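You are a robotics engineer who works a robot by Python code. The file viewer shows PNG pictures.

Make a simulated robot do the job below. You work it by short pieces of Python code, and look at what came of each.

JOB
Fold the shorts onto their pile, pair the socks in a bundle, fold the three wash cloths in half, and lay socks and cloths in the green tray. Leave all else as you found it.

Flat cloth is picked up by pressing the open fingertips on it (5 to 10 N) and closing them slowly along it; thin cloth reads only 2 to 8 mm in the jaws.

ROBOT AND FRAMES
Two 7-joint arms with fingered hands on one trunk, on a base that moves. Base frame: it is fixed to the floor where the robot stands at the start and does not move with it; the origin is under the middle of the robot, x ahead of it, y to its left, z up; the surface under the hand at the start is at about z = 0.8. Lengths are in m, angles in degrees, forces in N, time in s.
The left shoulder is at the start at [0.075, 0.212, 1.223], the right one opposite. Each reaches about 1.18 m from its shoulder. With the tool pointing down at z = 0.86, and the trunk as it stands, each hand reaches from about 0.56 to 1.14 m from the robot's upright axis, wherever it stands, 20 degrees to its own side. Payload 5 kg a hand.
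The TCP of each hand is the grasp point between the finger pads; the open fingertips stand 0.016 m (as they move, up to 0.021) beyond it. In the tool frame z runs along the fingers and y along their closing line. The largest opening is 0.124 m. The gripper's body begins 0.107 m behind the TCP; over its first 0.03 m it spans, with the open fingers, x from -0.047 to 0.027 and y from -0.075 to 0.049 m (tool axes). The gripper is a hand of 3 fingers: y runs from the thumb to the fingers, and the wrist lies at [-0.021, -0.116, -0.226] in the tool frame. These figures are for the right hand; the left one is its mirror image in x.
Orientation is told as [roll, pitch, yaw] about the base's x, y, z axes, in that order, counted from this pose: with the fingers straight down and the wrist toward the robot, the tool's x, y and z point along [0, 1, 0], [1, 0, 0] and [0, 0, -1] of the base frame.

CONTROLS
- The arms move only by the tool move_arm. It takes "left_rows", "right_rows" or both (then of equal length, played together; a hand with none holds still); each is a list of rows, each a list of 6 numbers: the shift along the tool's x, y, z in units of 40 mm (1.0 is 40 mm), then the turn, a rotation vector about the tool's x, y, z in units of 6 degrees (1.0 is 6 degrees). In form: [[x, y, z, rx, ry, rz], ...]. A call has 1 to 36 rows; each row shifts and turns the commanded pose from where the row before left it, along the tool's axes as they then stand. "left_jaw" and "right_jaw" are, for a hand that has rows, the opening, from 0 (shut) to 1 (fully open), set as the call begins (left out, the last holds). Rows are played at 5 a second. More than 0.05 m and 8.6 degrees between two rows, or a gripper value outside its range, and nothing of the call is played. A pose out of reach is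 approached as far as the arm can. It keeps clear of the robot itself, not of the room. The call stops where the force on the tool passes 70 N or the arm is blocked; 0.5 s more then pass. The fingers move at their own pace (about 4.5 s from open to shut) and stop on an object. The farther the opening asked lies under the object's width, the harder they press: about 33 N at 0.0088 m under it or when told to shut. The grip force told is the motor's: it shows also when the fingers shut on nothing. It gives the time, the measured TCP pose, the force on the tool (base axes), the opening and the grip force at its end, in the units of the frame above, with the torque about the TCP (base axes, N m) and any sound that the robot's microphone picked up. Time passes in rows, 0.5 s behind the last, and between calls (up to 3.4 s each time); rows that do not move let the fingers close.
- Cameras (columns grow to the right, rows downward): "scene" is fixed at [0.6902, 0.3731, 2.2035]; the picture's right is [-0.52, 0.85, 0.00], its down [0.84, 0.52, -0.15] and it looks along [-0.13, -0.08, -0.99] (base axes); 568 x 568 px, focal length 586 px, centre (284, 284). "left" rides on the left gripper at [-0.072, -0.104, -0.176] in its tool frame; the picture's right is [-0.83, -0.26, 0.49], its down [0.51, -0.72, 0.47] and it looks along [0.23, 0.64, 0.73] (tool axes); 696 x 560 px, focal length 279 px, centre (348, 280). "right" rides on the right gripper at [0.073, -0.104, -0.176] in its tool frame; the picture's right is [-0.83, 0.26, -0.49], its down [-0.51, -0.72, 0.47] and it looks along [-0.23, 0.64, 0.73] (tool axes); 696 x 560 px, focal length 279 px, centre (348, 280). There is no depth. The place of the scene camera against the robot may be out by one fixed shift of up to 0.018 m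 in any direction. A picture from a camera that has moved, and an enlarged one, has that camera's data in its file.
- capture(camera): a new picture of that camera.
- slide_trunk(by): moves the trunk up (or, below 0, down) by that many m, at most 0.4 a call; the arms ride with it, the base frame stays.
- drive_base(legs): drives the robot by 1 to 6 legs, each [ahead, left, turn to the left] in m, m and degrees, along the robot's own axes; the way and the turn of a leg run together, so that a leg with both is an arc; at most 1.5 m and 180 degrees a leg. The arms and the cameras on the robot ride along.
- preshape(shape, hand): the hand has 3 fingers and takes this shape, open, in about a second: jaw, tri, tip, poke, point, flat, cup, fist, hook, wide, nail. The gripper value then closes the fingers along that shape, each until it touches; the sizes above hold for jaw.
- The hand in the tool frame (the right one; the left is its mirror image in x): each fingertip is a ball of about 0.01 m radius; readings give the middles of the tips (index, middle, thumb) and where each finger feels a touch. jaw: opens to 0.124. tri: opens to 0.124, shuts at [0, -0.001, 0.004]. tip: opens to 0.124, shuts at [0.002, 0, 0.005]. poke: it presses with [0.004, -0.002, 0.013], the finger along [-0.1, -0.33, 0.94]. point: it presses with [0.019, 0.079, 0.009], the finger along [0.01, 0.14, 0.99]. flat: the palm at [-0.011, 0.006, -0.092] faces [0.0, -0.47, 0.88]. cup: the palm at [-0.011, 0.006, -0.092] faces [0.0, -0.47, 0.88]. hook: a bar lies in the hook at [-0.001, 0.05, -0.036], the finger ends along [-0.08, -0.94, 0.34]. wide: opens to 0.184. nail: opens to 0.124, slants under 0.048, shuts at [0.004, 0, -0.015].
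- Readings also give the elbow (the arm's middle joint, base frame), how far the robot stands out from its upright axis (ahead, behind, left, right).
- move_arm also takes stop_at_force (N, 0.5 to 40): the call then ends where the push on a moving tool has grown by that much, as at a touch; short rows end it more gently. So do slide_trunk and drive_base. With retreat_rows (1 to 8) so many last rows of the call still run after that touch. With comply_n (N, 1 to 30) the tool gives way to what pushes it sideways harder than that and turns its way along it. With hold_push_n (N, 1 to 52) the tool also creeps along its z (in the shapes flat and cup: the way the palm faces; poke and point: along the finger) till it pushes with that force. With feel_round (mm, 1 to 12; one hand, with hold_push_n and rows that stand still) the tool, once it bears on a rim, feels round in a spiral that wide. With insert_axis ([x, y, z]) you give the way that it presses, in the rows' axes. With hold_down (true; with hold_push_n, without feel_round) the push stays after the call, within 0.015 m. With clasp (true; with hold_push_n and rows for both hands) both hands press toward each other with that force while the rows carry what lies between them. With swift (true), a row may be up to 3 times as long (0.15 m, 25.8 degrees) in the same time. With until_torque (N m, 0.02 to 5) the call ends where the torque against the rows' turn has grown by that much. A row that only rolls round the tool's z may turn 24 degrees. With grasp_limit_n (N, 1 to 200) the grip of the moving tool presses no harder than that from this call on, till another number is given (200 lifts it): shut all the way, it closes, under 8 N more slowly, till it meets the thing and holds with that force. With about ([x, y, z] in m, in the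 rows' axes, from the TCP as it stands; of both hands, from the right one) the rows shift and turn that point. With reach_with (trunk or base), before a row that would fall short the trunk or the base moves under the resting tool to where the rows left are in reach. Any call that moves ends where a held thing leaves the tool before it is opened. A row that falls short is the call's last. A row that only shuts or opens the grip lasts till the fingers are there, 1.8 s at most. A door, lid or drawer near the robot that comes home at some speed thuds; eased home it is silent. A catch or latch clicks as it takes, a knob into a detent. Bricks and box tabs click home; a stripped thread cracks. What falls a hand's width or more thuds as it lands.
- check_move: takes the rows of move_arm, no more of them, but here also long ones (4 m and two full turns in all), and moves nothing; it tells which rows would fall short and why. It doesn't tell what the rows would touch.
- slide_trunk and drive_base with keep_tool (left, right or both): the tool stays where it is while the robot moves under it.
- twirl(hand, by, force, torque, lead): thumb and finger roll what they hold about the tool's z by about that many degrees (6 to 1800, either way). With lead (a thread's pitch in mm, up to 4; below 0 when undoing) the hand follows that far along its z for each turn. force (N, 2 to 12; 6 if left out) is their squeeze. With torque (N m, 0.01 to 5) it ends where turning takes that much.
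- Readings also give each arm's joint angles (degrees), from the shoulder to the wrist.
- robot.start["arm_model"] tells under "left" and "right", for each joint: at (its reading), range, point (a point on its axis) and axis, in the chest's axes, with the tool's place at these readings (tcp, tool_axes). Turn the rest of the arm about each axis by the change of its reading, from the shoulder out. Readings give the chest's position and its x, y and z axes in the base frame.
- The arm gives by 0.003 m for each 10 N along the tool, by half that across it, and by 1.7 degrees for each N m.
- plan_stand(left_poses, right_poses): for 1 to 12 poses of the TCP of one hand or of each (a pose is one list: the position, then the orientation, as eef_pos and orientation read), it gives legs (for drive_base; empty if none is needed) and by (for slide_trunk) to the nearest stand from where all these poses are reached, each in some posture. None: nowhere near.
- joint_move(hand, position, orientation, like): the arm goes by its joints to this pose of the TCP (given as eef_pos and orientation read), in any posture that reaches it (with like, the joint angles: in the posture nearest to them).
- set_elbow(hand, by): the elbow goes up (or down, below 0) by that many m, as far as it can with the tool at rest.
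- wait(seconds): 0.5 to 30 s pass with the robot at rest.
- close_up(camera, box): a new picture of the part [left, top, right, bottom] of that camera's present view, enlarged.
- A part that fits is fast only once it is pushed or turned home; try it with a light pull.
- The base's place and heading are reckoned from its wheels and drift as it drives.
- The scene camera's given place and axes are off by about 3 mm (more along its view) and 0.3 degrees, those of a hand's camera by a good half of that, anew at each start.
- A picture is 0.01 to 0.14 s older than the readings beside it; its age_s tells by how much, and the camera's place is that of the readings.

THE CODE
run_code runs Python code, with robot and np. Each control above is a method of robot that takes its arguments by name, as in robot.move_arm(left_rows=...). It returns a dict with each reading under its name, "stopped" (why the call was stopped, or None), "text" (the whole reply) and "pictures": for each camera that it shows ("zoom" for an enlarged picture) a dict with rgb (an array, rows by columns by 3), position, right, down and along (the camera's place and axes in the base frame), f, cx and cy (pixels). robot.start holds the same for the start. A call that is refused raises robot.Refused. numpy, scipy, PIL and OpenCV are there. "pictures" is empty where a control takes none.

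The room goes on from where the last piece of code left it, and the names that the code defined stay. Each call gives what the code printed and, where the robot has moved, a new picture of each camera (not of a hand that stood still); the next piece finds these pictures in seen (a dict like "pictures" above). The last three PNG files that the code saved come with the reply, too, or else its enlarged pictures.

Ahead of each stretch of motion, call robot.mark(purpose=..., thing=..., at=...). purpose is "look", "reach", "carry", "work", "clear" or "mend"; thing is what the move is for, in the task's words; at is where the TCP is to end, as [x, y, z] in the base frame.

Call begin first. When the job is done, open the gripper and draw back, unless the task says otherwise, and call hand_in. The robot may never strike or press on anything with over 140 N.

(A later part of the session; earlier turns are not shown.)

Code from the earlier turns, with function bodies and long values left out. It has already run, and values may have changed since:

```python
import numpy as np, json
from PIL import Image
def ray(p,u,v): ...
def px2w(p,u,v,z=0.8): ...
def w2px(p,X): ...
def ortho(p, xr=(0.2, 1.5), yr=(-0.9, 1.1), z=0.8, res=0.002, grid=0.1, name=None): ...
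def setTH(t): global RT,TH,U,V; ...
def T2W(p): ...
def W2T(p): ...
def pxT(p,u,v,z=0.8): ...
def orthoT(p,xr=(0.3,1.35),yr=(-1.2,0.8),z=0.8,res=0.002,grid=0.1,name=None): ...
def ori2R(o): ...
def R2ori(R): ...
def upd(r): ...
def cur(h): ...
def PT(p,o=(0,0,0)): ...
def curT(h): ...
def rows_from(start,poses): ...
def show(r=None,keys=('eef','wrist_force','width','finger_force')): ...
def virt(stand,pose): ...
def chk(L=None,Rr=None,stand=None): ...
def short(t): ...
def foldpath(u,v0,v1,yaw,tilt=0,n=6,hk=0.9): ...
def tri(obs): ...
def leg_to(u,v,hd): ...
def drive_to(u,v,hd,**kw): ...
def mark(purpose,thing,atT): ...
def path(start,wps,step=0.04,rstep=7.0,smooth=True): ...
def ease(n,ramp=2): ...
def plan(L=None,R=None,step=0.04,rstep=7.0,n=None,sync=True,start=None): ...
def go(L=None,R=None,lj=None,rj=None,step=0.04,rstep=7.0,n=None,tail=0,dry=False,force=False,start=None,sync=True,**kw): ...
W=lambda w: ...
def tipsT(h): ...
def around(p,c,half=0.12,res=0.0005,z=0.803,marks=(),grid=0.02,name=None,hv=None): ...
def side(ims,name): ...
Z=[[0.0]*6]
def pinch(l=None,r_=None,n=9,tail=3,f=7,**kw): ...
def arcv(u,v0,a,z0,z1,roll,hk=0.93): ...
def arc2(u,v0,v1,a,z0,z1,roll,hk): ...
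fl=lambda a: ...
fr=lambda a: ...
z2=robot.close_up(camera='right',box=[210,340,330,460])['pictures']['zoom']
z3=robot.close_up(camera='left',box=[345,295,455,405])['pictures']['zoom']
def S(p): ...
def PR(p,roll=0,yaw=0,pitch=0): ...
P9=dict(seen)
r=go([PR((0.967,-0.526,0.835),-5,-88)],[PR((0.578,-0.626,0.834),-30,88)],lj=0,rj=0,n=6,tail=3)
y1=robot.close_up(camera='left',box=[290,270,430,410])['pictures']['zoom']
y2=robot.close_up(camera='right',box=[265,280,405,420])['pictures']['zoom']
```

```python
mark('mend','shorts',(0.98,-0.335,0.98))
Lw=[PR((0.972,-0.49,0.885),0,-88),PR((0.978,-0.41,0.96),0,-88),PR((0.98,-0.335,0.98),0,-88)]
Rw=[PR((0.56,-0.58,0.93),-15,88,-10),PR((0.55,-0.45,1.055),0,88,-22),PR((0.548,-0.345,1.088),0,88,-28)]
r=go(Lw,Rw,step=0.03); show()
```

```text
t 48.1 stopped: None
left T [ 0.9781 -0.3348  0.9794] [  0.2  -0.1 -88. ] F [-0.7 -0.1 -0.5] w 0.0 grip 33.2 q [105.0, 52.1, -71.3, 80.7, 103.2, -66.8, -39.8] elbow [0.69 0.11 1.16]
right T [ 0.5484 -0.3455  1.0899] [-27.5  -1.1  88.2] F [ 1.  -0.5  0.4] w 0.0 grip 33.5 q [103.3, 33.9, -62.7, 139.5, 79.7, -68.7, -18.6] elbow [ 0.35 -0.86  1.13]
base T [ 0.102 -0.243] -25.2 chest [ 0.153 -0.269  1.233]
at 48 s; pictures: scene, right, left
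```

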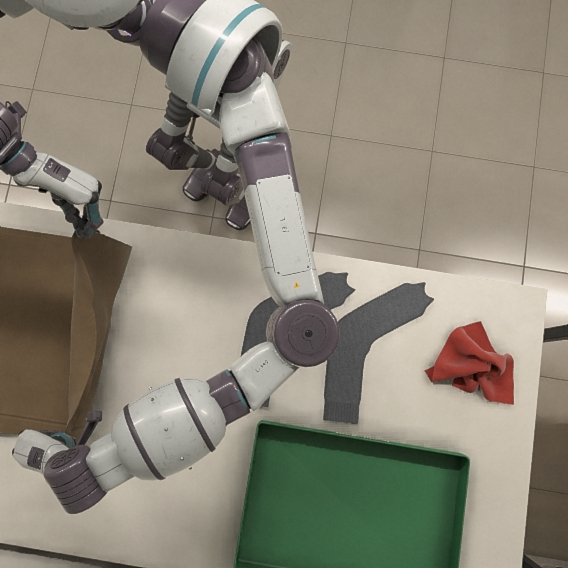

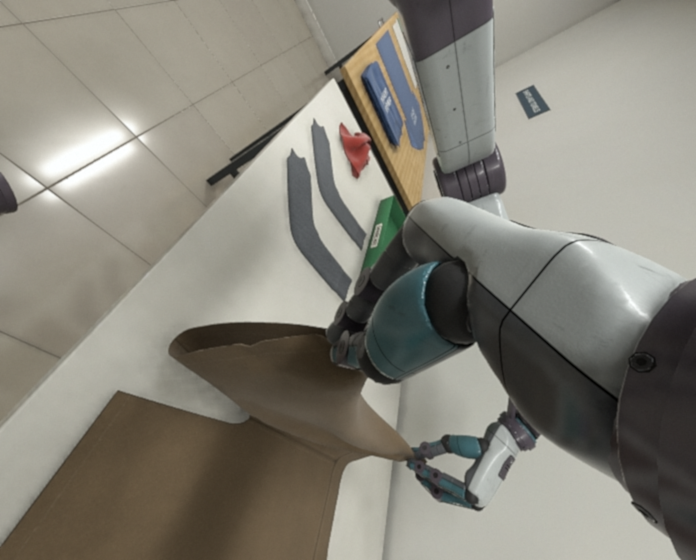

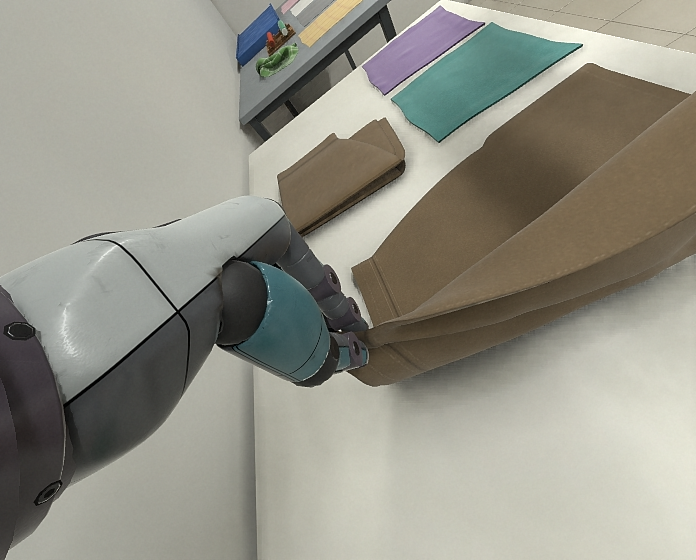

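```python
P10=dict(seen)
print('inner corner',tri([(P10['right'],168.5,350),(S(P10['scene']),131.5,246.5)]))
print('lower inner',pxT(P10['right'],118,391,0.803))
print('lower waist corner',pxT(P10['left'],351,266,0.808),'lower hem corner',pxT(P10['left'],591,63,0.803))
Lw=[PR((0.98,-0.365,0.975),8,-88),PR((0.982,-0.43,0.912),28,-88,-4),PR((0.984,-0.495,0.855),45,-88,-10),PR((0.984,-0.53,0.832),50,-88,-12)]
Rw=[PR((0.548,-0.405,1.08),5,88,-28),PR((0.548,-0.51,0.96),22,88,-28),PR((0.548,-0.61,0.865),36,88,-28),PR((0.548,-0.652,0.832),42,88,-28)]
go(Lw,Rw,dry=True)
def lowpts(pose,h):
    p,R=pose; sx=1 if h=='right' else -1
    return {k:np.round(W2T(p+R@np.array([sx*v[0],v[1],v[2]])),3) for k,v in dict(cam=(0.073,-0.104,-0.176),wrist=(-0.021,-0.116,-0.226),idx=(0.009,0.005,0.005),mid=(-0.016,0.005,0.005),th=(0,-0.013,0.005),thk=(0,-0.06,-0.07),knuck=(0,0.05,-0.07)).items()}
print(lowpts(Lw[-1],'left'));print(lowpts(Rw[-1],'right'))
```

```text
inner corner (array([ 0.53437547, -0.33392866,  0.8120548 ]), [array([-1.5, -5.8]), array([-2.6,  1.9])])
lower inner [ 0.52394068 -0.39910697  0.803     ]
lower waist corner [ 1.01097016 -0.55882685  0.808     ] lower hem corner [ 0.52684964 -0.67872213  0.803     ]
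13 rows: every row is in reach
{'cam': array([ 0.872, -0.585,  1.01 ]), 'wrist': array([ 0.954, -0.627,  1.066]), 'idx': array([ 0.976, -0.528,  0.824]), 'mid': array([ 1.001, -0.532,  0.828]), 'th': array([ 0.985, -0.518,  0.839]), 'thk': array([ 0.967, -0.544,  0.922]), 'knuck': array([ 0.971, -0.615,  0.838])}
{'cam': array([ 0.398, -0.807,  0.853]), 'wrist': array([ 0.457, -0.878,  0.908]), 'idx': array([ 0.543, -0.642,  0.829]), 'mid': array([ 0.565, -0.651,  0.837]), 'th': array([ 0.55 , -0.659,  0.82 ]), 'thk': array([ 0.513, -0.737,  0.837]), 'knuck': array([ 0.517, -0.657,  0.912])}
at 50 s; pictures: scene
```

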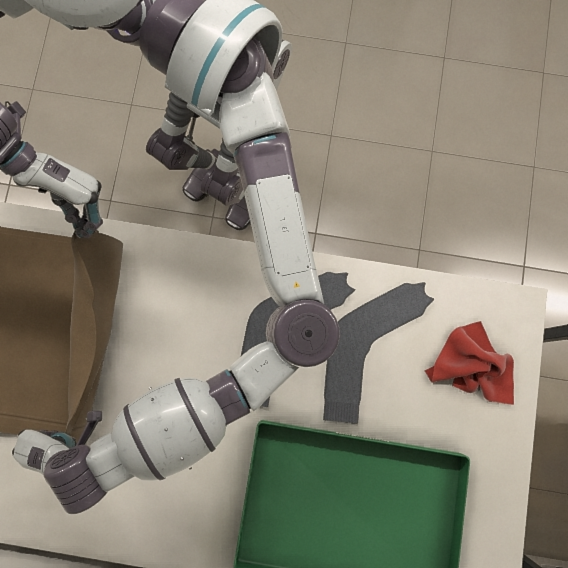

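```python
mark('work','shorts',(0.984,-0.538,0.835))
Lw=[PR((0.98,-0.37,0.978),8,-88),PR((0.982,-0.44,0.912),28,-88,-4),PR((0.984,-0.515,0.848),47,-88,-10)]
Rw=[PR((0.548,-0.40,1.083),5,88,-28),PR((0.548,-0.515,0.962),20,88,-28),PR((0.548,-0.625,0.856),34,88,-28)]
r=go(Lw,Rw,step=0.026); show()
P11=dict(seen)
```

```text
t 53.6 stopped: None
left T [ 0.9852 -0.5151  0.8478] [ 11.9  46.6 -87. ] F [-0.1 -0.3 -0.4] w 0.0 grip 32.7 q [111.2, 9.2, -95.0, 42.2, 77.0, -84.1, -34.9] elbow [ 0.71 -0.25  1.16]
right T [ 0.55   -0.6252  0.8554] [-26.8 -34.8  87.8] F [ 1.  -0.3  0.7] w 0.0 grip 32.8 q [54.6, 62.5, -44.0, 109.6, 138.0, -54.0, -108.1] elbow [ 0.02 -0.9   1.02]
base T [ 0.102 -0.243] -25.2 chest [ 0.153 -0.269  1.232]
at 54 s; pictures: scene, right, left
```

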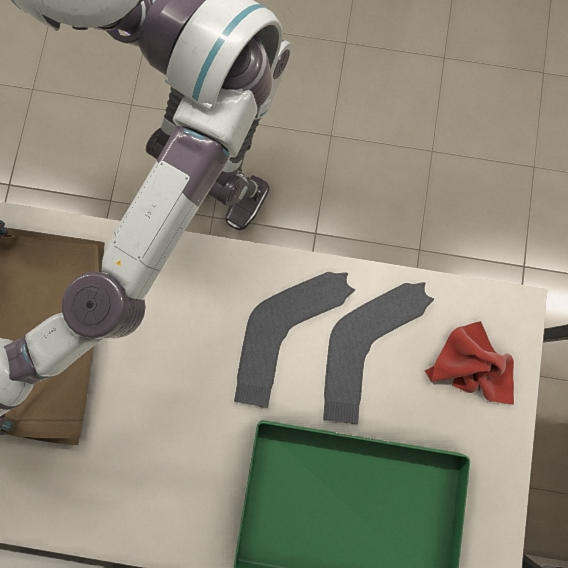

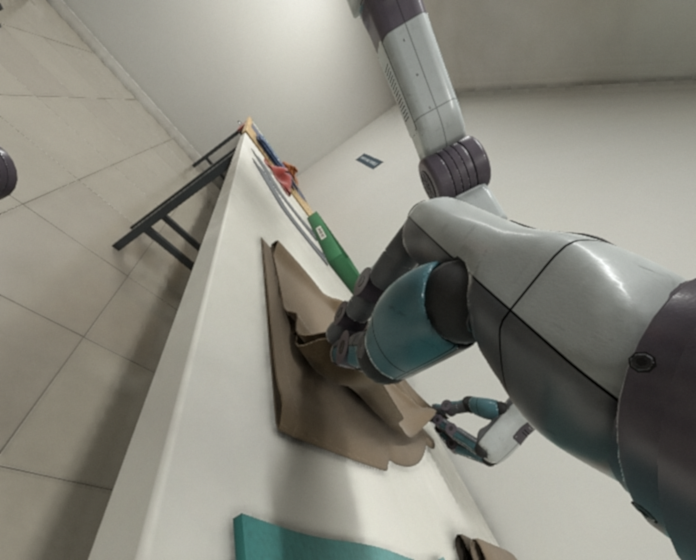

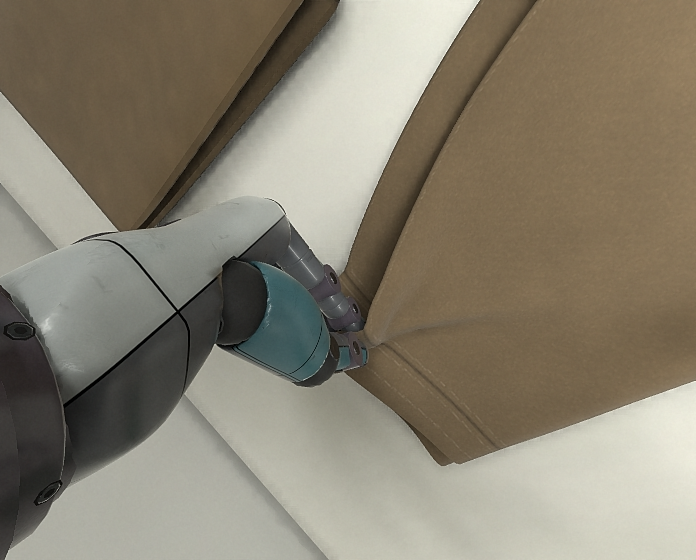

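```python
zs=S(robot.close_up(camera='scene',box=[0,200,260,460])['pictures']['zoom'])
side([orthoT(zs,xr=(0.48,1.08),yr=(-0.75,-0.3),res=0.001,grid=0.05,z=0.808),orthoT(P11['left'],xr=(0.48,1.08),yr=(-0.75,-0.3),res=0.001,grid=0.05,z=0.808)],'c.png')
zr=robot.close_up(camera='right',box=[220,220,480,480])['pictures']['zoom']
Image.fromarray(zr['rgb']).save('a.png')
```

```text
at 55 s; pictures: c.png, a.png
```

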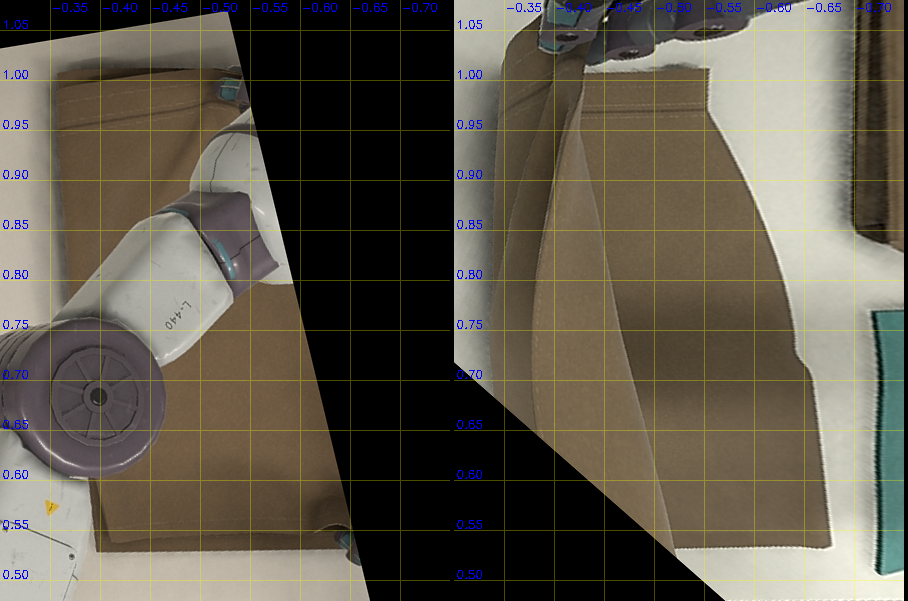

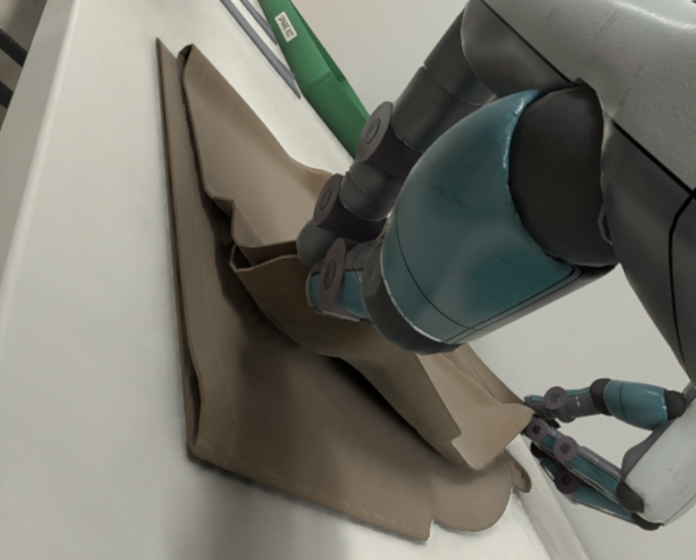

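```python
r=go([PR((0.986,-0.534,0.834),50,-88,-12)],[PR((0.545,-0.648,0.835),37,88,-28)],step=0.015)
mark('clear','shorts',(0.93,-0.56,0.95))
r=upd(robot.move_arm(left_rows=Z*4,right_rows=Z*4,left_jaw=W(0.026),right_jaw=W(0.026)))
r=go([PR((0.982,-0.566,0.853),48,-88,-12),PR((0.93,-0.56,0.95),10,-60,-5)],[PR((0.53,-0.685,0.862),34,88,-28),PR((0.56,-0.72,0.96),10,50,-10)],step=0.03); show()
```

```text
t 60.7 stopped: None
left T [ 0.9301 -0.5592  0.9503] [  9.5   6.3 -60.2] F [ 0.2 -0.4 -0.1] w 0.0276 grip 0.1 q [112.7, 31.3, -85.3, 83.5, 67.3, -64.2, 17.0] elbow [ 0.74 -0.07  1.18]
right T [ 0.5597 -0.7201  0.9606] [ -1.3 -14.   49.3] F [ 0.3 -0.4  0.7] w 0.0264 grip 0.0 q [76.7, 71.2, -50.0, 115.9, 110.6, -53.9, -44.3] elbow [ 0.03 -0.93  1.12]
base T [ 0.102 -0.243] -25.2 chest [ 0.153 -0.269  1.232]
at 61 s; pictures: scene, right, left
```

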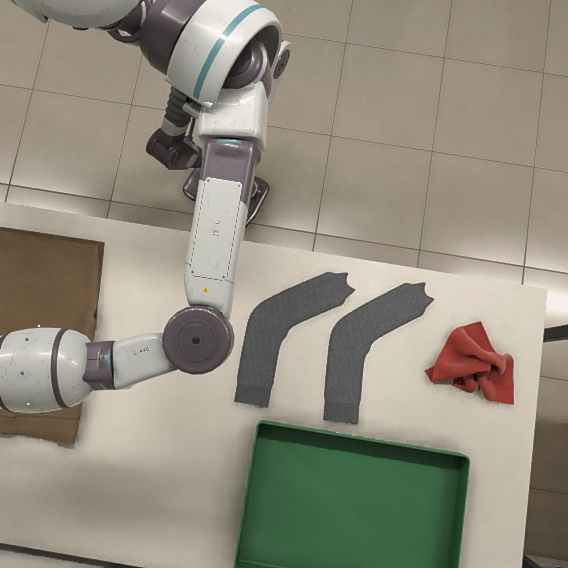

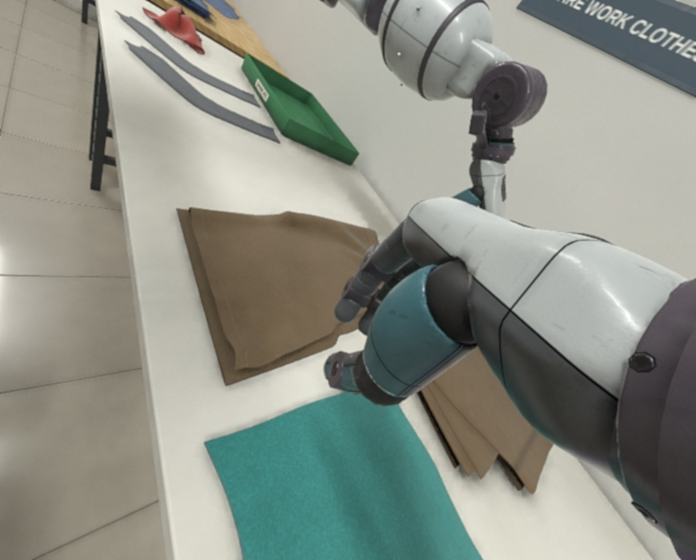

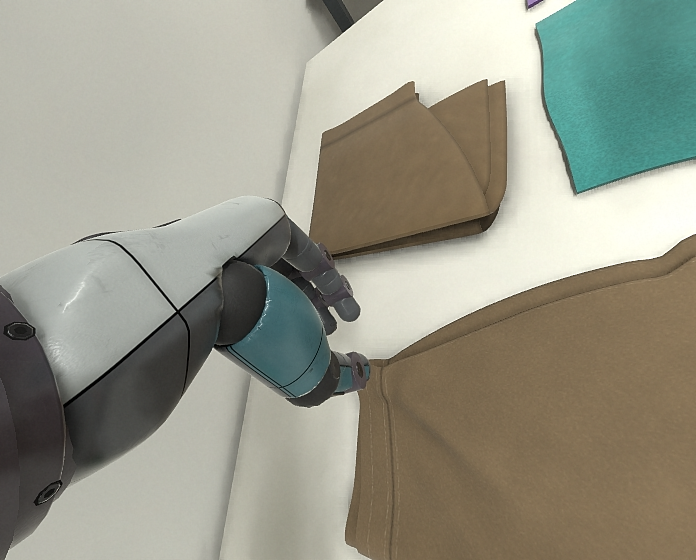

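```python
P12=dict(seen)
zs=S(robot.close_up(camera='scene',box=[0,200,260,460])['pictures']['zoom'])
zr=robot.close_up(camera='right',box=[150,170,420,400])['pictures']['zoom']
side([orthoT(zs,xr=(0.48,1.08),yr=(-0.75,-0.3),res=0.001,grid=0.05,z=0.808),orthoT(zr,xr=(0.48,1.08),yr=(-0.75,-0.3),res=0.001,grid=0.05,z=0.808),orthoT(P12['left'],xr=(0.48,1.08),yr=(-0.75,-0.3),res=0.001,grid=0.05,z=0.808)],'c.png')
zp=robot.close_up(camera='left',box=[280,50,540,270])['pictures']['zoom']
side([orthoT(zp,xr=(0.75,1.2),yr=(-1.05,-0.6),res=0.0008,grid=0.05,z=0.828),zp['rgb']],'b.png')
zz=robot.close_up(camera='right',box=[500,0,696,140])['pictures']['zoom']
Image.fromarray(zz['rgb']).save('a.png')
```

```text
at 61 s; pictures: c.png, b.png, a.png
```

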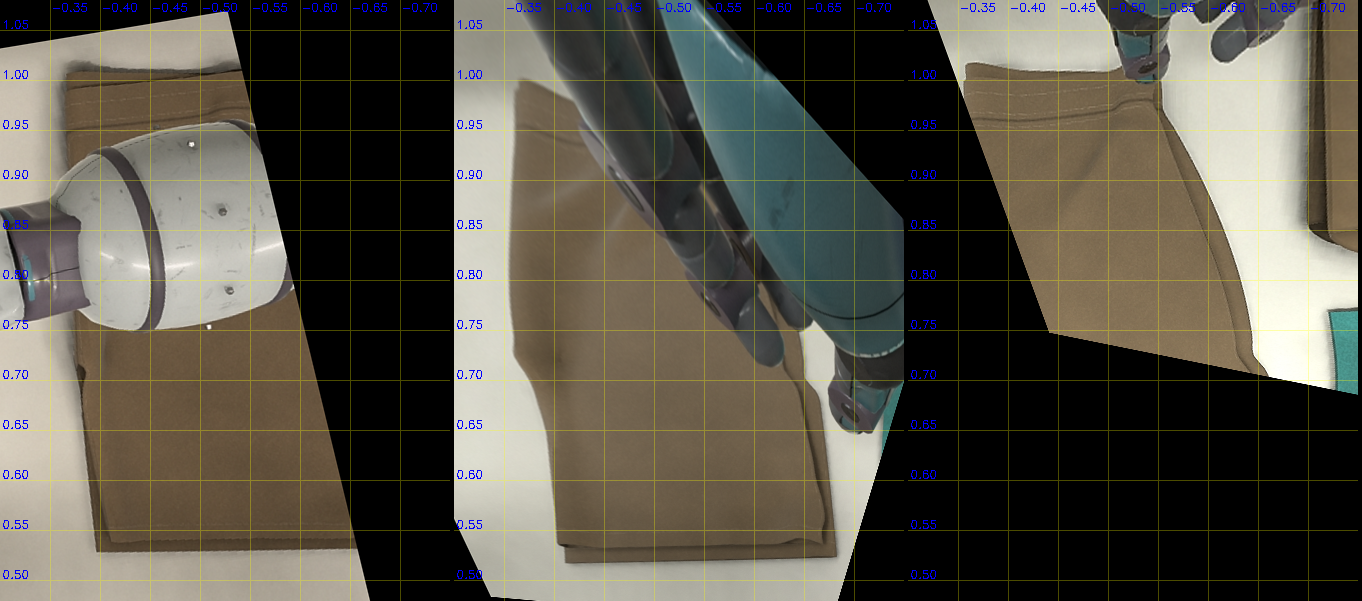

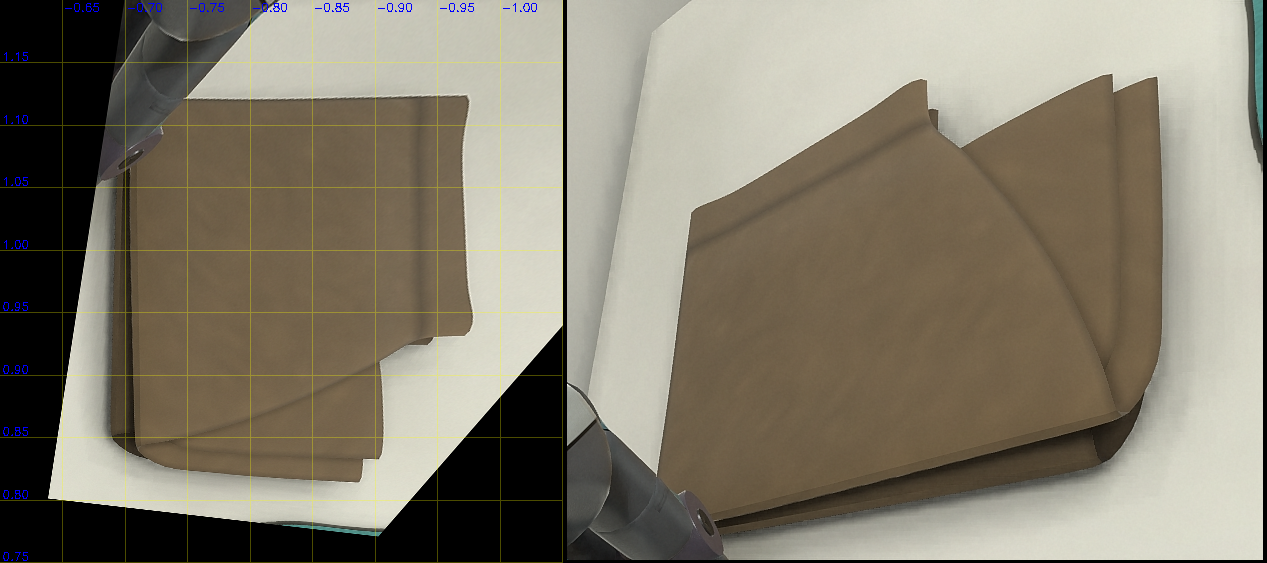

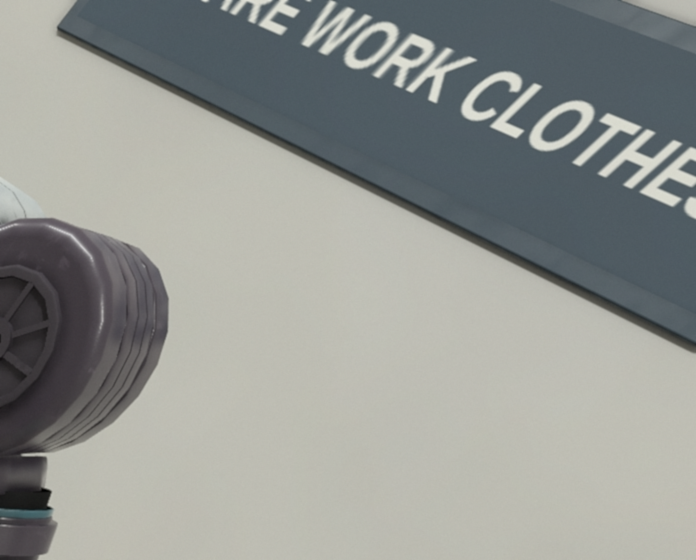

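```python
def pair(c,yaw,sep=0.205,roll=0,toe=0):
    d=np.array([-np.sin(np.radians(yaw)),np.cos(np.radians(yaw)),0])*sep/2
    return PR(np.array(c)+d,roll,yaw-toe),PR(np.array(c)-d,roll,yaw+toe)
def seq(toe=0):
    S_=[pair((0.765,-0.4975,0.9),0,toe=toe),pair((0.765,-0.4975,0.82),0,toe=toe),pair((0.78,-0.51,1.08),0,toe=toe),pair((0.85,-0.7,1.12),-45,toe=toe),pair((0.99,-0.95,1.11),-90,toe=toe),pair((0.99,-0.85,0.96),-90,roll=-20,toe=toe),pair((0.99,-0.72,0.86),-90,roll=-40,toe=toe)]
    return [a for a,b in S_],[b for a,b in S_]
for stand in [(0.15,-0.55,-25),(0.17,-0.6,-35),(0.17,-0.5,-35),(0.17,-0.45,-45),(0.17,-0.65,-25),(0.2,-0.55,-45)]:
    for toe in (0,10):
        print(stand,toe,short(chk(*seq(toe),stand=stand))[:420])
```

```text
(0.15, -0.55, -25) 0 left hand would fall short: row 5 (row 5: the arm is stretched; short by 0.006 m and 1.0 degrees; another posture of the arm reaches the last pose; with reach_with the robot looks for a place from which the rows are in reach) | right hand would fall short: row 7 (row 7: joint 2, 6 at its end (1 is at the shoulder); short by 0.016 m and 2.0 degrees; no clear posture reaches the last pose from here; it does with the ba
(0.15, -0.55, -25) 10 left hand would fall short: row 5 (row 5: the arm is stretched; short by 0.024 m and 3.0 degrees; another posture of the arm reaches the last pose; with reach_with the robot looks for a place from which the rows are in reach)
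(0.17, -0.6, -35) 0 left hand would fall short: row 1, 2, 3, 4 (row 1: joint 4 at its end (1 is at the shoulder); short by 0.146 m and 15.0 degrees; another posture of the arm reaches the last pose; with reach_with the robot looks for a place from which the rows are in reach) | right hand would fall short: row 1, 2, 7 (row 1: the arm would meet the other arm; short by 0.015 m and 1.0 degrees; no clear posture reaches the last pose from 
(0.17, -0.6, -35) 10 left hand would fall short: row 1, 2, 3, 4 (row 1: joint 4 at its end (1 is at the shoulder); short by 0.131 m and 12.0 degrees; another posture of the arm reaches the last pose; with reach_with the robot looks for a place from which the rows are in reach) | right hand would fall short: row 7 (row 7: joint 2, 6 at its end (1 is at the shoulder); short by 0.082 m and 10.0 degrees; no clear posture reaches the last pos
(0.17, -0.5, -35) 0 left hand would fall short: row 1, 2, 3, 4 (row 1: joint 4 at its end (1 is at the shoulder); short by 0.102 m and 13.0 degrees; another posture of the arm reaches the last pose; with reach_with the robot looks for a place from which the rows are in reach) | right hand would fall short: row 7 (row 7: joint 2, 6 at its end (1 is at the shoulder); short by 0.038 m and 5.0 degrees; no clear posture reaches the last pose
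(0.17, -0.5, -35) 10 left hand would fall short: row 1, 2, 3, 4 (row 1: joint 4 at its end (1 is at the shoulder); short by 0.095 m and 10.0 degrees; another posture of the arm reaches the last pose; with reach_with the robot looks for a place from which the rows are in reach) | right hand would fall short: row 7 (row 7: joint 2, 6 at its end (1 is at the shoulder); short by 0.019 m and 2.0 degrees; another posture of the arm reaches the
(0.17, -0.45, -45) 0 left hand would fall short: row 1, 2, 3, 4 (row 1: joint 4 at its end (1 is at the shoulder); short by 0.161 m and 21.0 degrees; another posture of the arm reaches the last pose; with reach_with the robot looks for a place from which the rows are in reach) | right hand would fall short: row 1, 2, 3, 7 (row 1: the arm would meet the other arm; short by 0.027 m and 2.0 degrees; no clear posture reaches the last pose fr
(0.17, -0.45, -45) 10 left hand would fall short: row 1, 2, 3, 4 (row 1: joint 4 at its end (1 is at the shoulder); short by 0.159 m and 17.0 degrees; another posture of the arm reaches the last pose; with reach_with the robot looks for a place from which the rows are in reach) | right hand would fall short: row 7 (row 7: joint 2, 6 at its end (1 is at the shoulder); short by 0.039 m and 5.0 degrees; no clear posture reaches the last pose
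(0.17, -0.65, -25) 0 left hand would fall short: row 3 (row 3: joint 4 at its end (1 is at the shoulder); short by 0.142 m and 0.0 degrees; another posture of the arm reaches the last pose; with reach_with the robot looks for a place from which the rows are in reach) | right hand would fall short: row 7 (row 7: joint 2, 6 at its end (1 is at the shoulder); short by 0.073 m and 9.0 degrees; no clear posture reaches the last pose from here
(0.17, -0.65, -25) 10 right hand would fall short: row 7 (row 7: joint 2, 6 at its end (1 is at the shoulder); short by 0.057 m and 7.0 degrees; no clear posture reaches the last pose from here; it does with the base 0.0 m ahead and 0.1 to the left; it does with the tool turned by [14.0, -1.0, 6.0] degrees about the base axes; with reach_with the robot looks for a place from which the rows are in reach)
(0.2, -0.55, -45) 0 left hand would fall short: row 1, 2, 3, 4 (row 1: joint 4 at its end (1 is at the shoulder); short by 0.281 m and 31.0 degrees; another posture of the arm reaches the last pose; with reach_with the robot looks for a place from which the rows are in reach) | right hand would fall short: row 1, 2, 3, 4, 7 (row 1: the arm would meet the other arm; short by 0.1 m and 5.0 degrees; no clear posture reaches the last pose f
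(0.2, -0.55, -45) 10 left hand would fall short: row 1, 2, 3, 4 (row 1: joint 4 at its end (1 is at the shoulder); short by 0.273 m and 26.0 degrees; another posture of the arm reaches the last pose; with reach_with the robot looks for a place from which the rows are in reach) | right hand would fall short: row 1, 2, 3, 4, 7 (row 1: the arm would meet the other arm; short by 0.078 m and 3.0 degrees; no clear posture reaches the last pose
at 61 s; pictures: scene
```

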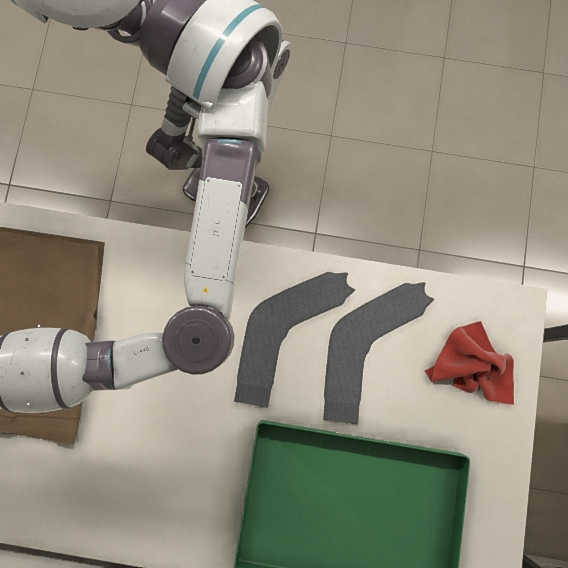

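```python
def test2(stand,toe,roll=-40,sep=0.205):
    A=[pair((0.765,-0.4975,0.9),0,sep,toe=toe),pair((0.765,-0.4975,0.82),0,sep,toe=toe),pair((0.80,-0.55,1.1),-15,sep,toe=toe)]
    B=[pair((0.99,-0.96,1.1),-90,sep,toe=toe),pair((0.99,-0.85,0.96),-90,sep,roll=roll/2,toe=toe),pair((0.99,-0.72,0.86),-90,sep,roll=roll,toe=toe)]
    L=[a for a,b in A]+[virt(stand,a) for a,b in B]; R_=[b for a,b in A]+[virt(stand,b) for a,b in B]
    return short(chk(L,R_))
import re
def brief(t): return re.sub(r'; (no clear|another|the last pose|with reach_with)[^|]*','',t)
for stand in [(0.17,-0.55,-25),(0.2,-0.55,-25),(0.2,-0.5,-35),(0.2,-0.45,-45),(0.2,-0.55,-35),(0.2,-0.5,-25),(0.2,-0.55,-15),(0.2,-0.6,-15)]:
    for toe in (0,8):
        print(stand,toe,brief(test2(stand,toe)))
```

```text
(0.17, -0.55, -25) 0 right hand would fall short: row 6 (row 6: joint 2, 6 at its end (1 is at the shoulder); short by 0.012 m and 2.0 degrees
(0.17, -0.55, -25) 8 left hand would fall short: row 4 (row 4: the arm is stretched; short by 0.005 m and 1.0 degrees
(0.2, -0.55, -25) 0 right hand would fall short: row 6 (row 6: joint 2, 6 at its end (1 is at the shoulder); short by 0.01 m and 1.0 degrees
(0.2, -0.55, -25) 8 every row is in reach
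(0.2, -0.5, -35) 0 right hand would fall short: row 6 (row 6: joint 2, 6 at its end (1 is at the shoulder); short by 0.032 m and 4.0 degrees
(0.2, -0.5, -35) 8 right hand would fall short: row 6 (row 6: joint 2, 6 at its end (1 is at the shoulder); short by 0.019 m and 2.0 degrees
(0.2, -0.45, -45) 0 right hand would fall short: row 6 (row 6: joint 2, 6 at its end (1 is at the shoulder); short by 0.057 m and 7.0 degrees
(0.2, -0.45, -45) 8 right hand would fall short: row 6 (row 6: joint 2, 6 at its end (1 is at the shoulder); short by 0.039 m and 5.0 degrees
(0.2, -0.55, -35) 0 right hand would fall short: row 6 (row 6: joint 2, 6 at its end (1 is at the shoulder); short by 0.062 m and 8.0 degrees
(0.2, -0.55, -35) 8 right hand would fall short: row 6 (row 6: joint 2, 6 at its end (1 is at the shoulder); short by 0.049 m and 6.0 degrees
(0.2, -0.5, -25) 0 every row is in reach
(0.2, -0.5, -25) 8 left hand would fall short: row 4 (row 4: the arm is stretched; short by 0.006 m and 1.0 degrees
(0.2, -0.55, -15) 0 left hand would fall short: row 4 (row 4: the arm is stretched; short by 0.004 m and 1.0 degrees
(0.2, -0.55, -15) 8 left hand would fall short: row 4 (row 4: the arm is stretched; short by 0.017 m and 4.0 degrees
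(0.2, -0.6, -15) 0 every row is in reach
(0.2, -0.6, -15) 8 every row is in reach
at 61 s; pictures: scene
```

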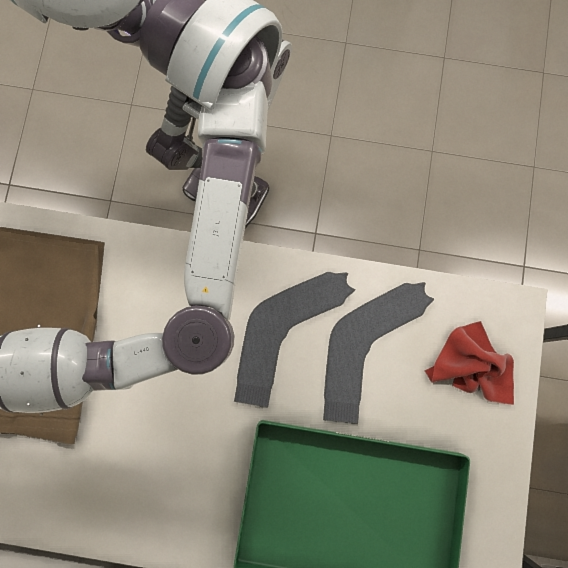

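```python
mark('reach','shorts',(0.765,-0.39,0.82))
Lw=[PT((0.80,-0.42,0.91),(0,0,-12)),PT((0.765,-0.391,0.85))]
Rw=[PT((0.72,-0.63,0.91),(0,0,12)),PT((0.765,-0.595,0.85))]
r=go(Lw,Rw,lj=W(0.062),rj=W(0.062)); show()
```

```text
t 63.6 stopped: None
left T [ 0.7644 -0.3924  0.8495] [-0.5 -0.1  0.3] F [ 0.1  0.3 -0.1] w 0.0596 grip 0.0 q [99.1, 47.0, -87.7, 122.8, 36.0, -94.0, 101.0] elbow [0.7  0.07 1.11]
right T [ 0.7643 -0.5943  0.8499] [0.1 0.  0.2] F [ 0.1 -0.4  0.4] w 0.0594 grip 0.0 q [85.7, 37.5, -66.3, 107.0, 43.5, -69.6, 39.2] elbow [ 0.28 -0.85  1.02]
base T [ 0.102 -0.243] -25.2 chest [ 0.153 -0.269  1.232]
at 64 s; pictures: scene, right, left
```

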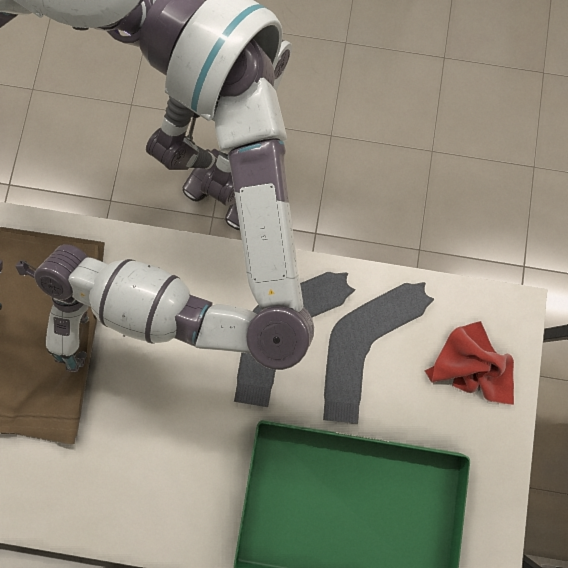

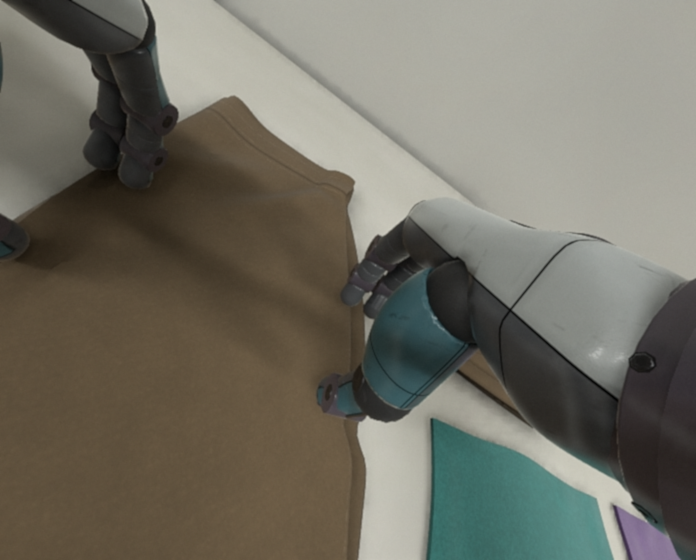

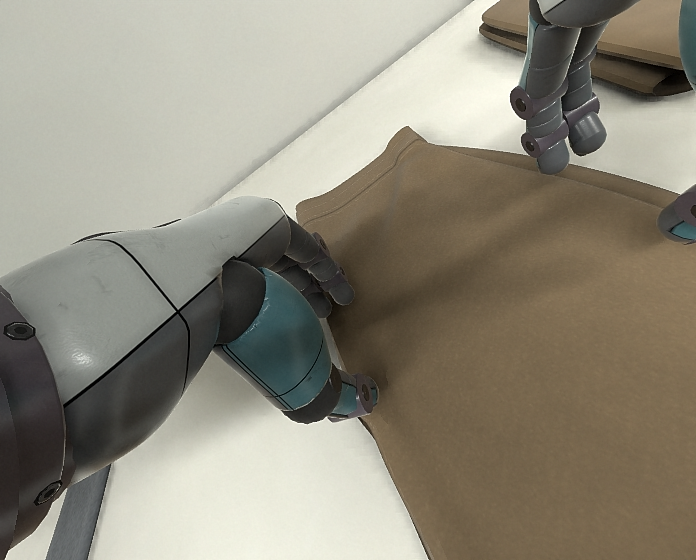

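```python
P13=dict(seen)
side([around(P13[h],curT(h)[0],marks=tipsT(h),z=0.81) for h in ('left','right')],'a.png')
```

```text
at 64 s; pictures: a.png
```

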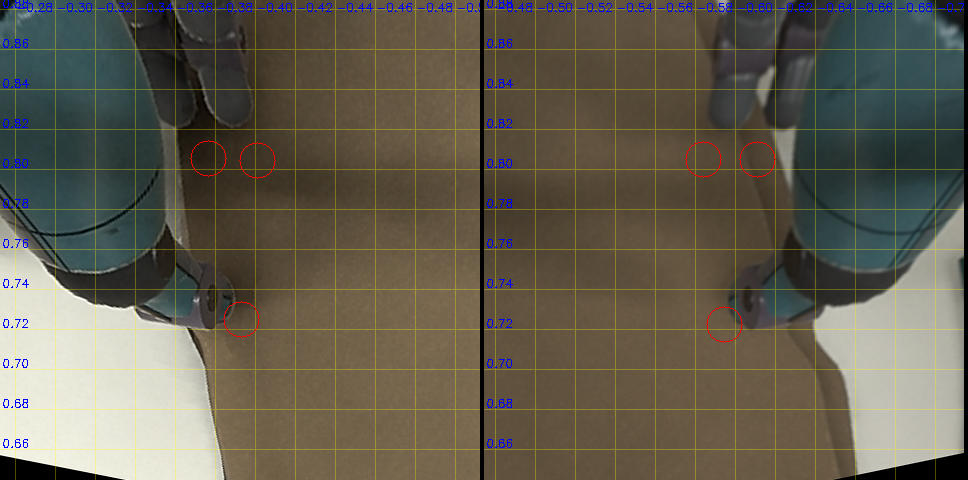

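```python
r=go([PT((0.766,-0.390,0.829))],[PT((0.766,-0.590,0.829))],step=0.02)
r=upd(robot.move_arm(left_rows=Z*6,right_rows=Z*6,hold_push_n=8)); show()
r=pinch(0,0,n=11,tail=3,f=8); show(); print(r['left_fingertips'],r['right_fingertips'])
y1=robot.close_up(camera='left',box=[270,250,450,430])['pictures']['zoom']
y2=robot.close_up(camera='right',box=[260,250,440,430])['pictures']['zoom']
side([y1['rgb'],y2['rgb']],'a.png')
```

```text
t 65.9 stopped: None
left T [ 0.7658 -0.3898  0.8205] [ 0.2 -0.4 -0.3] F [0.5 1.1 6.4] w 0.0616 grip 0.0 q [96.7, 46.7, -88.8, 121.1, 33.0, -92.4, 100.6] elbow [0.69 0.07 1.09]
right T [ 0.7661 -0.5895  0.8157] [ 0.1 -0.2  0.2] F [ 0.3 -0.4  7.5] w 0.0596 grip 0.0 q [83.6, 36.8, -67.6, 105.2, 40.9, -66.8, 39.5] elbow [ 0.28 -0.85  1.  ]
base T [ 0.102 -0.243] -25.2 chest [ 0.152 -0.269  1.233]
>> left_mean force: [0.13, 0.58, 3.35]
>> right_mean force: [0.24, -0.02, 1.76]
t 71.7 stopped: None
left T [ 0.7655 -0.3901  0.8197] [ 0.  -0.1 -0.2] F [ 0.1 -0.3  8.8] w 0.0002 grip 33.2 q [96.6, 46.7, -88.6, 121.0, 33.3, -92.1, 100.5] elbow [0.69 0.07 1.09]
right T [ 0.7656 -0.5887  0.8162] [ 0.1 -0.1  0.2] F [-1.6  1.   8. ] w 0.0004 grip 33.1 q [83.6, 36.8, -67.6, 105.2, 41.0, -67.0, 39.6] elbow [ 0.28 -0.85  1.  ]
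base T [ 0.102 -0.243] -25.2 chest [ 0.151 -0.268  1.233]
>> left_mean force: [0.37, -0.99, 7.81]
>> right_mean force: [-2.03, 0.4, 8.0]
[[-0.0085, 0.007, 0.0053], [0.0152, 0.0079, 0.0046], [-0.002, -0.0171, 0.0042]] [[0.0085, 0.0029, 0.0052], [-0.0127, 0.0038, 0.0045], [-0.0001, -0.0202, 0.003]]
at 72 s; pictures: scene, right, left, a.png
```

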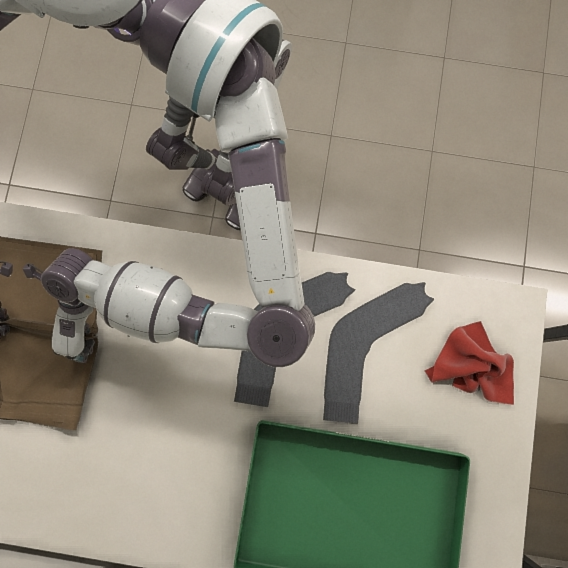

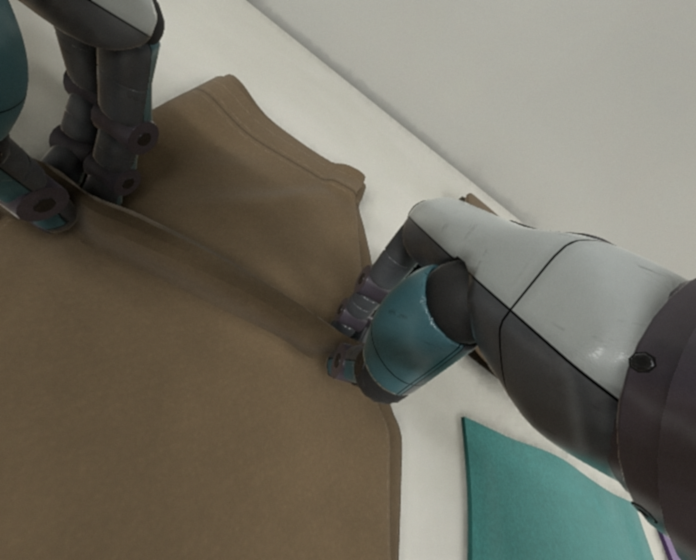

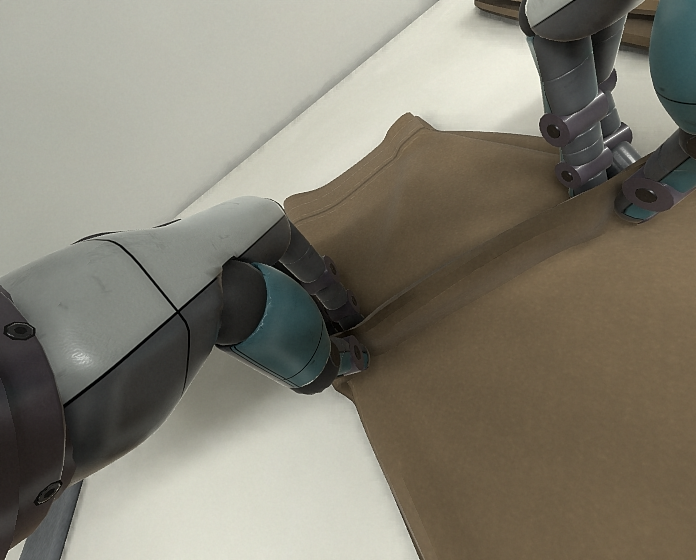

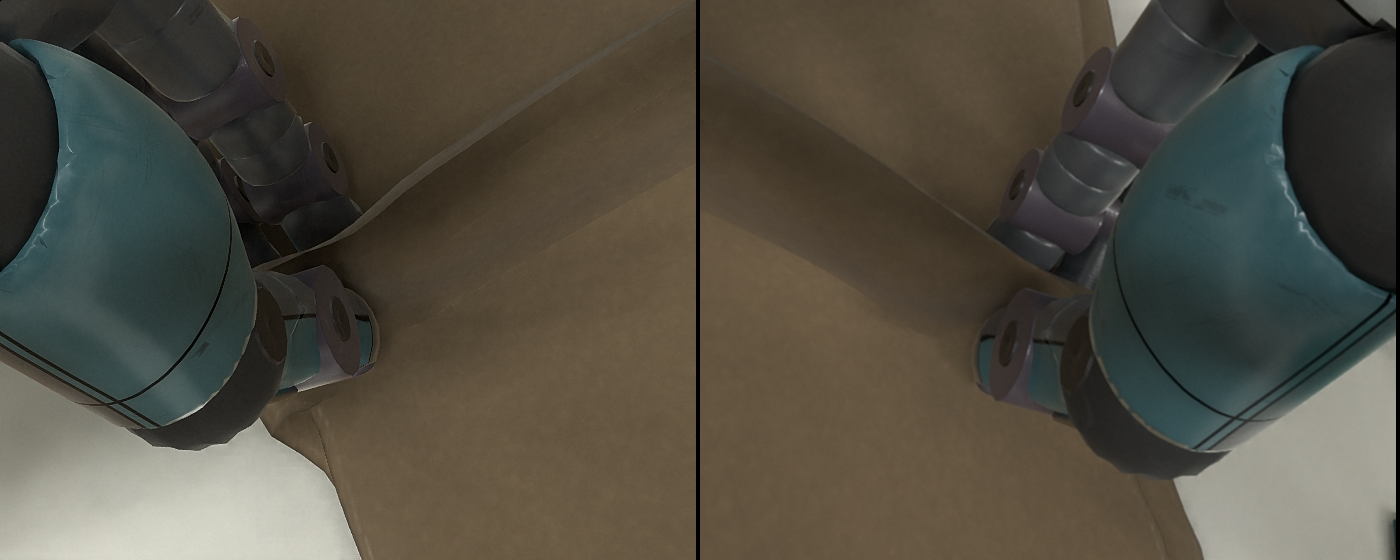

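```python
mark('work','shorts',(0.766,-0.39,1.1))
r=go([PT((0.766,-0.390,0.97))],[PT((0.766,-0.590,0.967))],step=0.025); show()
```

```text
t 74.0 stopped: None
left T [ 0.7668 -0.3909  0.9665] [0.3 0.4 0.2] F [-0.1 -0.9 -1.1] w 0.0 grip 32.6 q [106.6, 47.4, -80.7, 125.2, 47.4, -101.5, 96.6] elbow [0.71 0.07 1.16]
right T [ 0.767  -0.5904  0.9631] [ 0.   0.2 -0.4] F [ 0.2  0.5 -1. ] w 0.0 grip 32.6 q [93.1, 36.6, -62.4, 109.4, 50.7, -78.8, 39.6] elbow [ 0.31 -0.86  1.07]
base T [ 0.102 -0.243] -25.2 chest [ 0.153 -0.269  1.233]
at 74 s; pictures: scene, right, left
```

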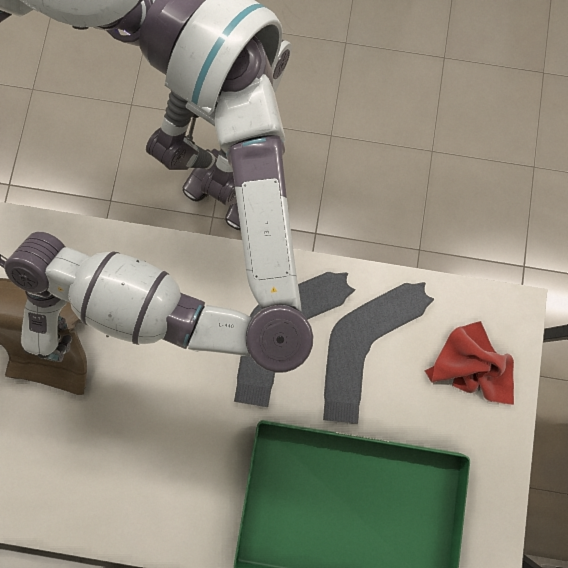

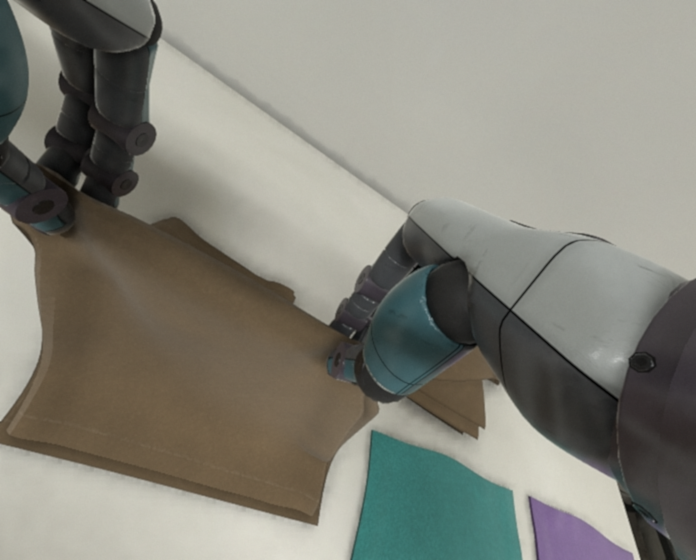

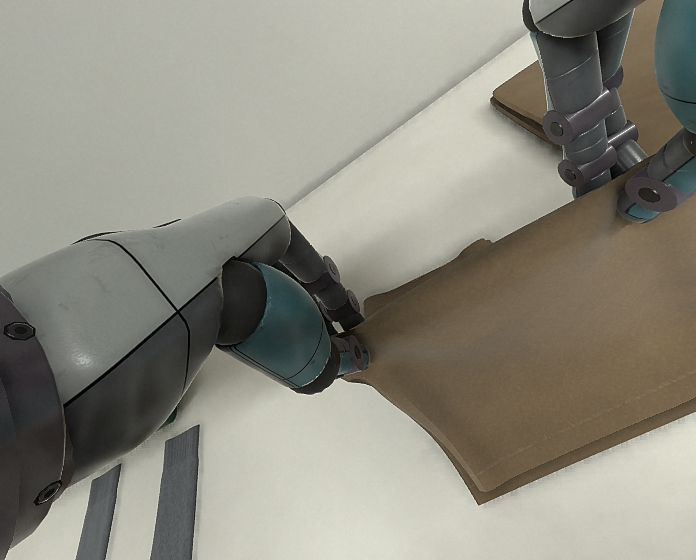

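```python
def pairs(lst,sep=0.2):
    P=[pair(c,yaw,sep,roll) for c,yaw,roll in lst]
    return [a for a,b in P],[b for a,b in P]
mark('carry','shorts',(1.093,-0.72,0.86))
Lw,Rw=pairs([((0.768,-0.492,1.06),0,0),((0.785,-0.52,1.105),-12,0),((0.81,-0.57,1.112),-28,0),((0.83,-0.62,1.112),-42,0)])
r=go(Lw,Rw,step=0.025,rstep=5); show()
r=drive_to(0.2,-0.53,-22); show()
```

```text
t 77.7 stopped: None
left T [ 0.8966 -0.5459  1.1124] [  0.2  -0.2 -41.9] F [-0.4 -0.  -0.9] w 0.0 grip 33.1 q [116.6, 35.0, -73.0, 93.4, 65.1, -77.5, 40.4] elbow [ 0.74 -0.04  1.22]
right T [ 0.7634 -0.6948  1.1119] [ -0.1  -0.2 -41.8] F [ 0.3  0.5 -0.9] w 0.0 grip 33.0 q [106.4, 35.7, -59.3, 105.3, 47.5, -105.6, 68.8] elbow [ 0.34 -0.87  1.15]
base T [ 0.102 -0.243] -25.2 chest [ 0.154 -0.269  1.23 ]
t 80.8 stopped: None
left T [ 1.0064 -0.7847  1.1117] [  0.2  -0.2 -38.7] F [-0.3 -0.4 -0.9] w 0.0 grip 33.5 q [116.6, 35.0, -73.0, 93.4, 65.0, -77.4, 40.4] elbow [ 0.82 -0.28  1.22]
right T [ 0.8816 -0.9408  1.1115] [ -0.1  -0.2 -38.6] F [-0.2  0.1 -1. ] w 0.0 grip 33.2 q [106.4, 35.7, -59.3, 105.3, 47.5, -105.6, 68.8] elbow [ 0.46 -1.14  1.15]
base T [ 0.191 -0.522] -21.9 chest [ 0.249 -0.55   1.23 ]
at 81 s; pictures: scene, right, left
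```

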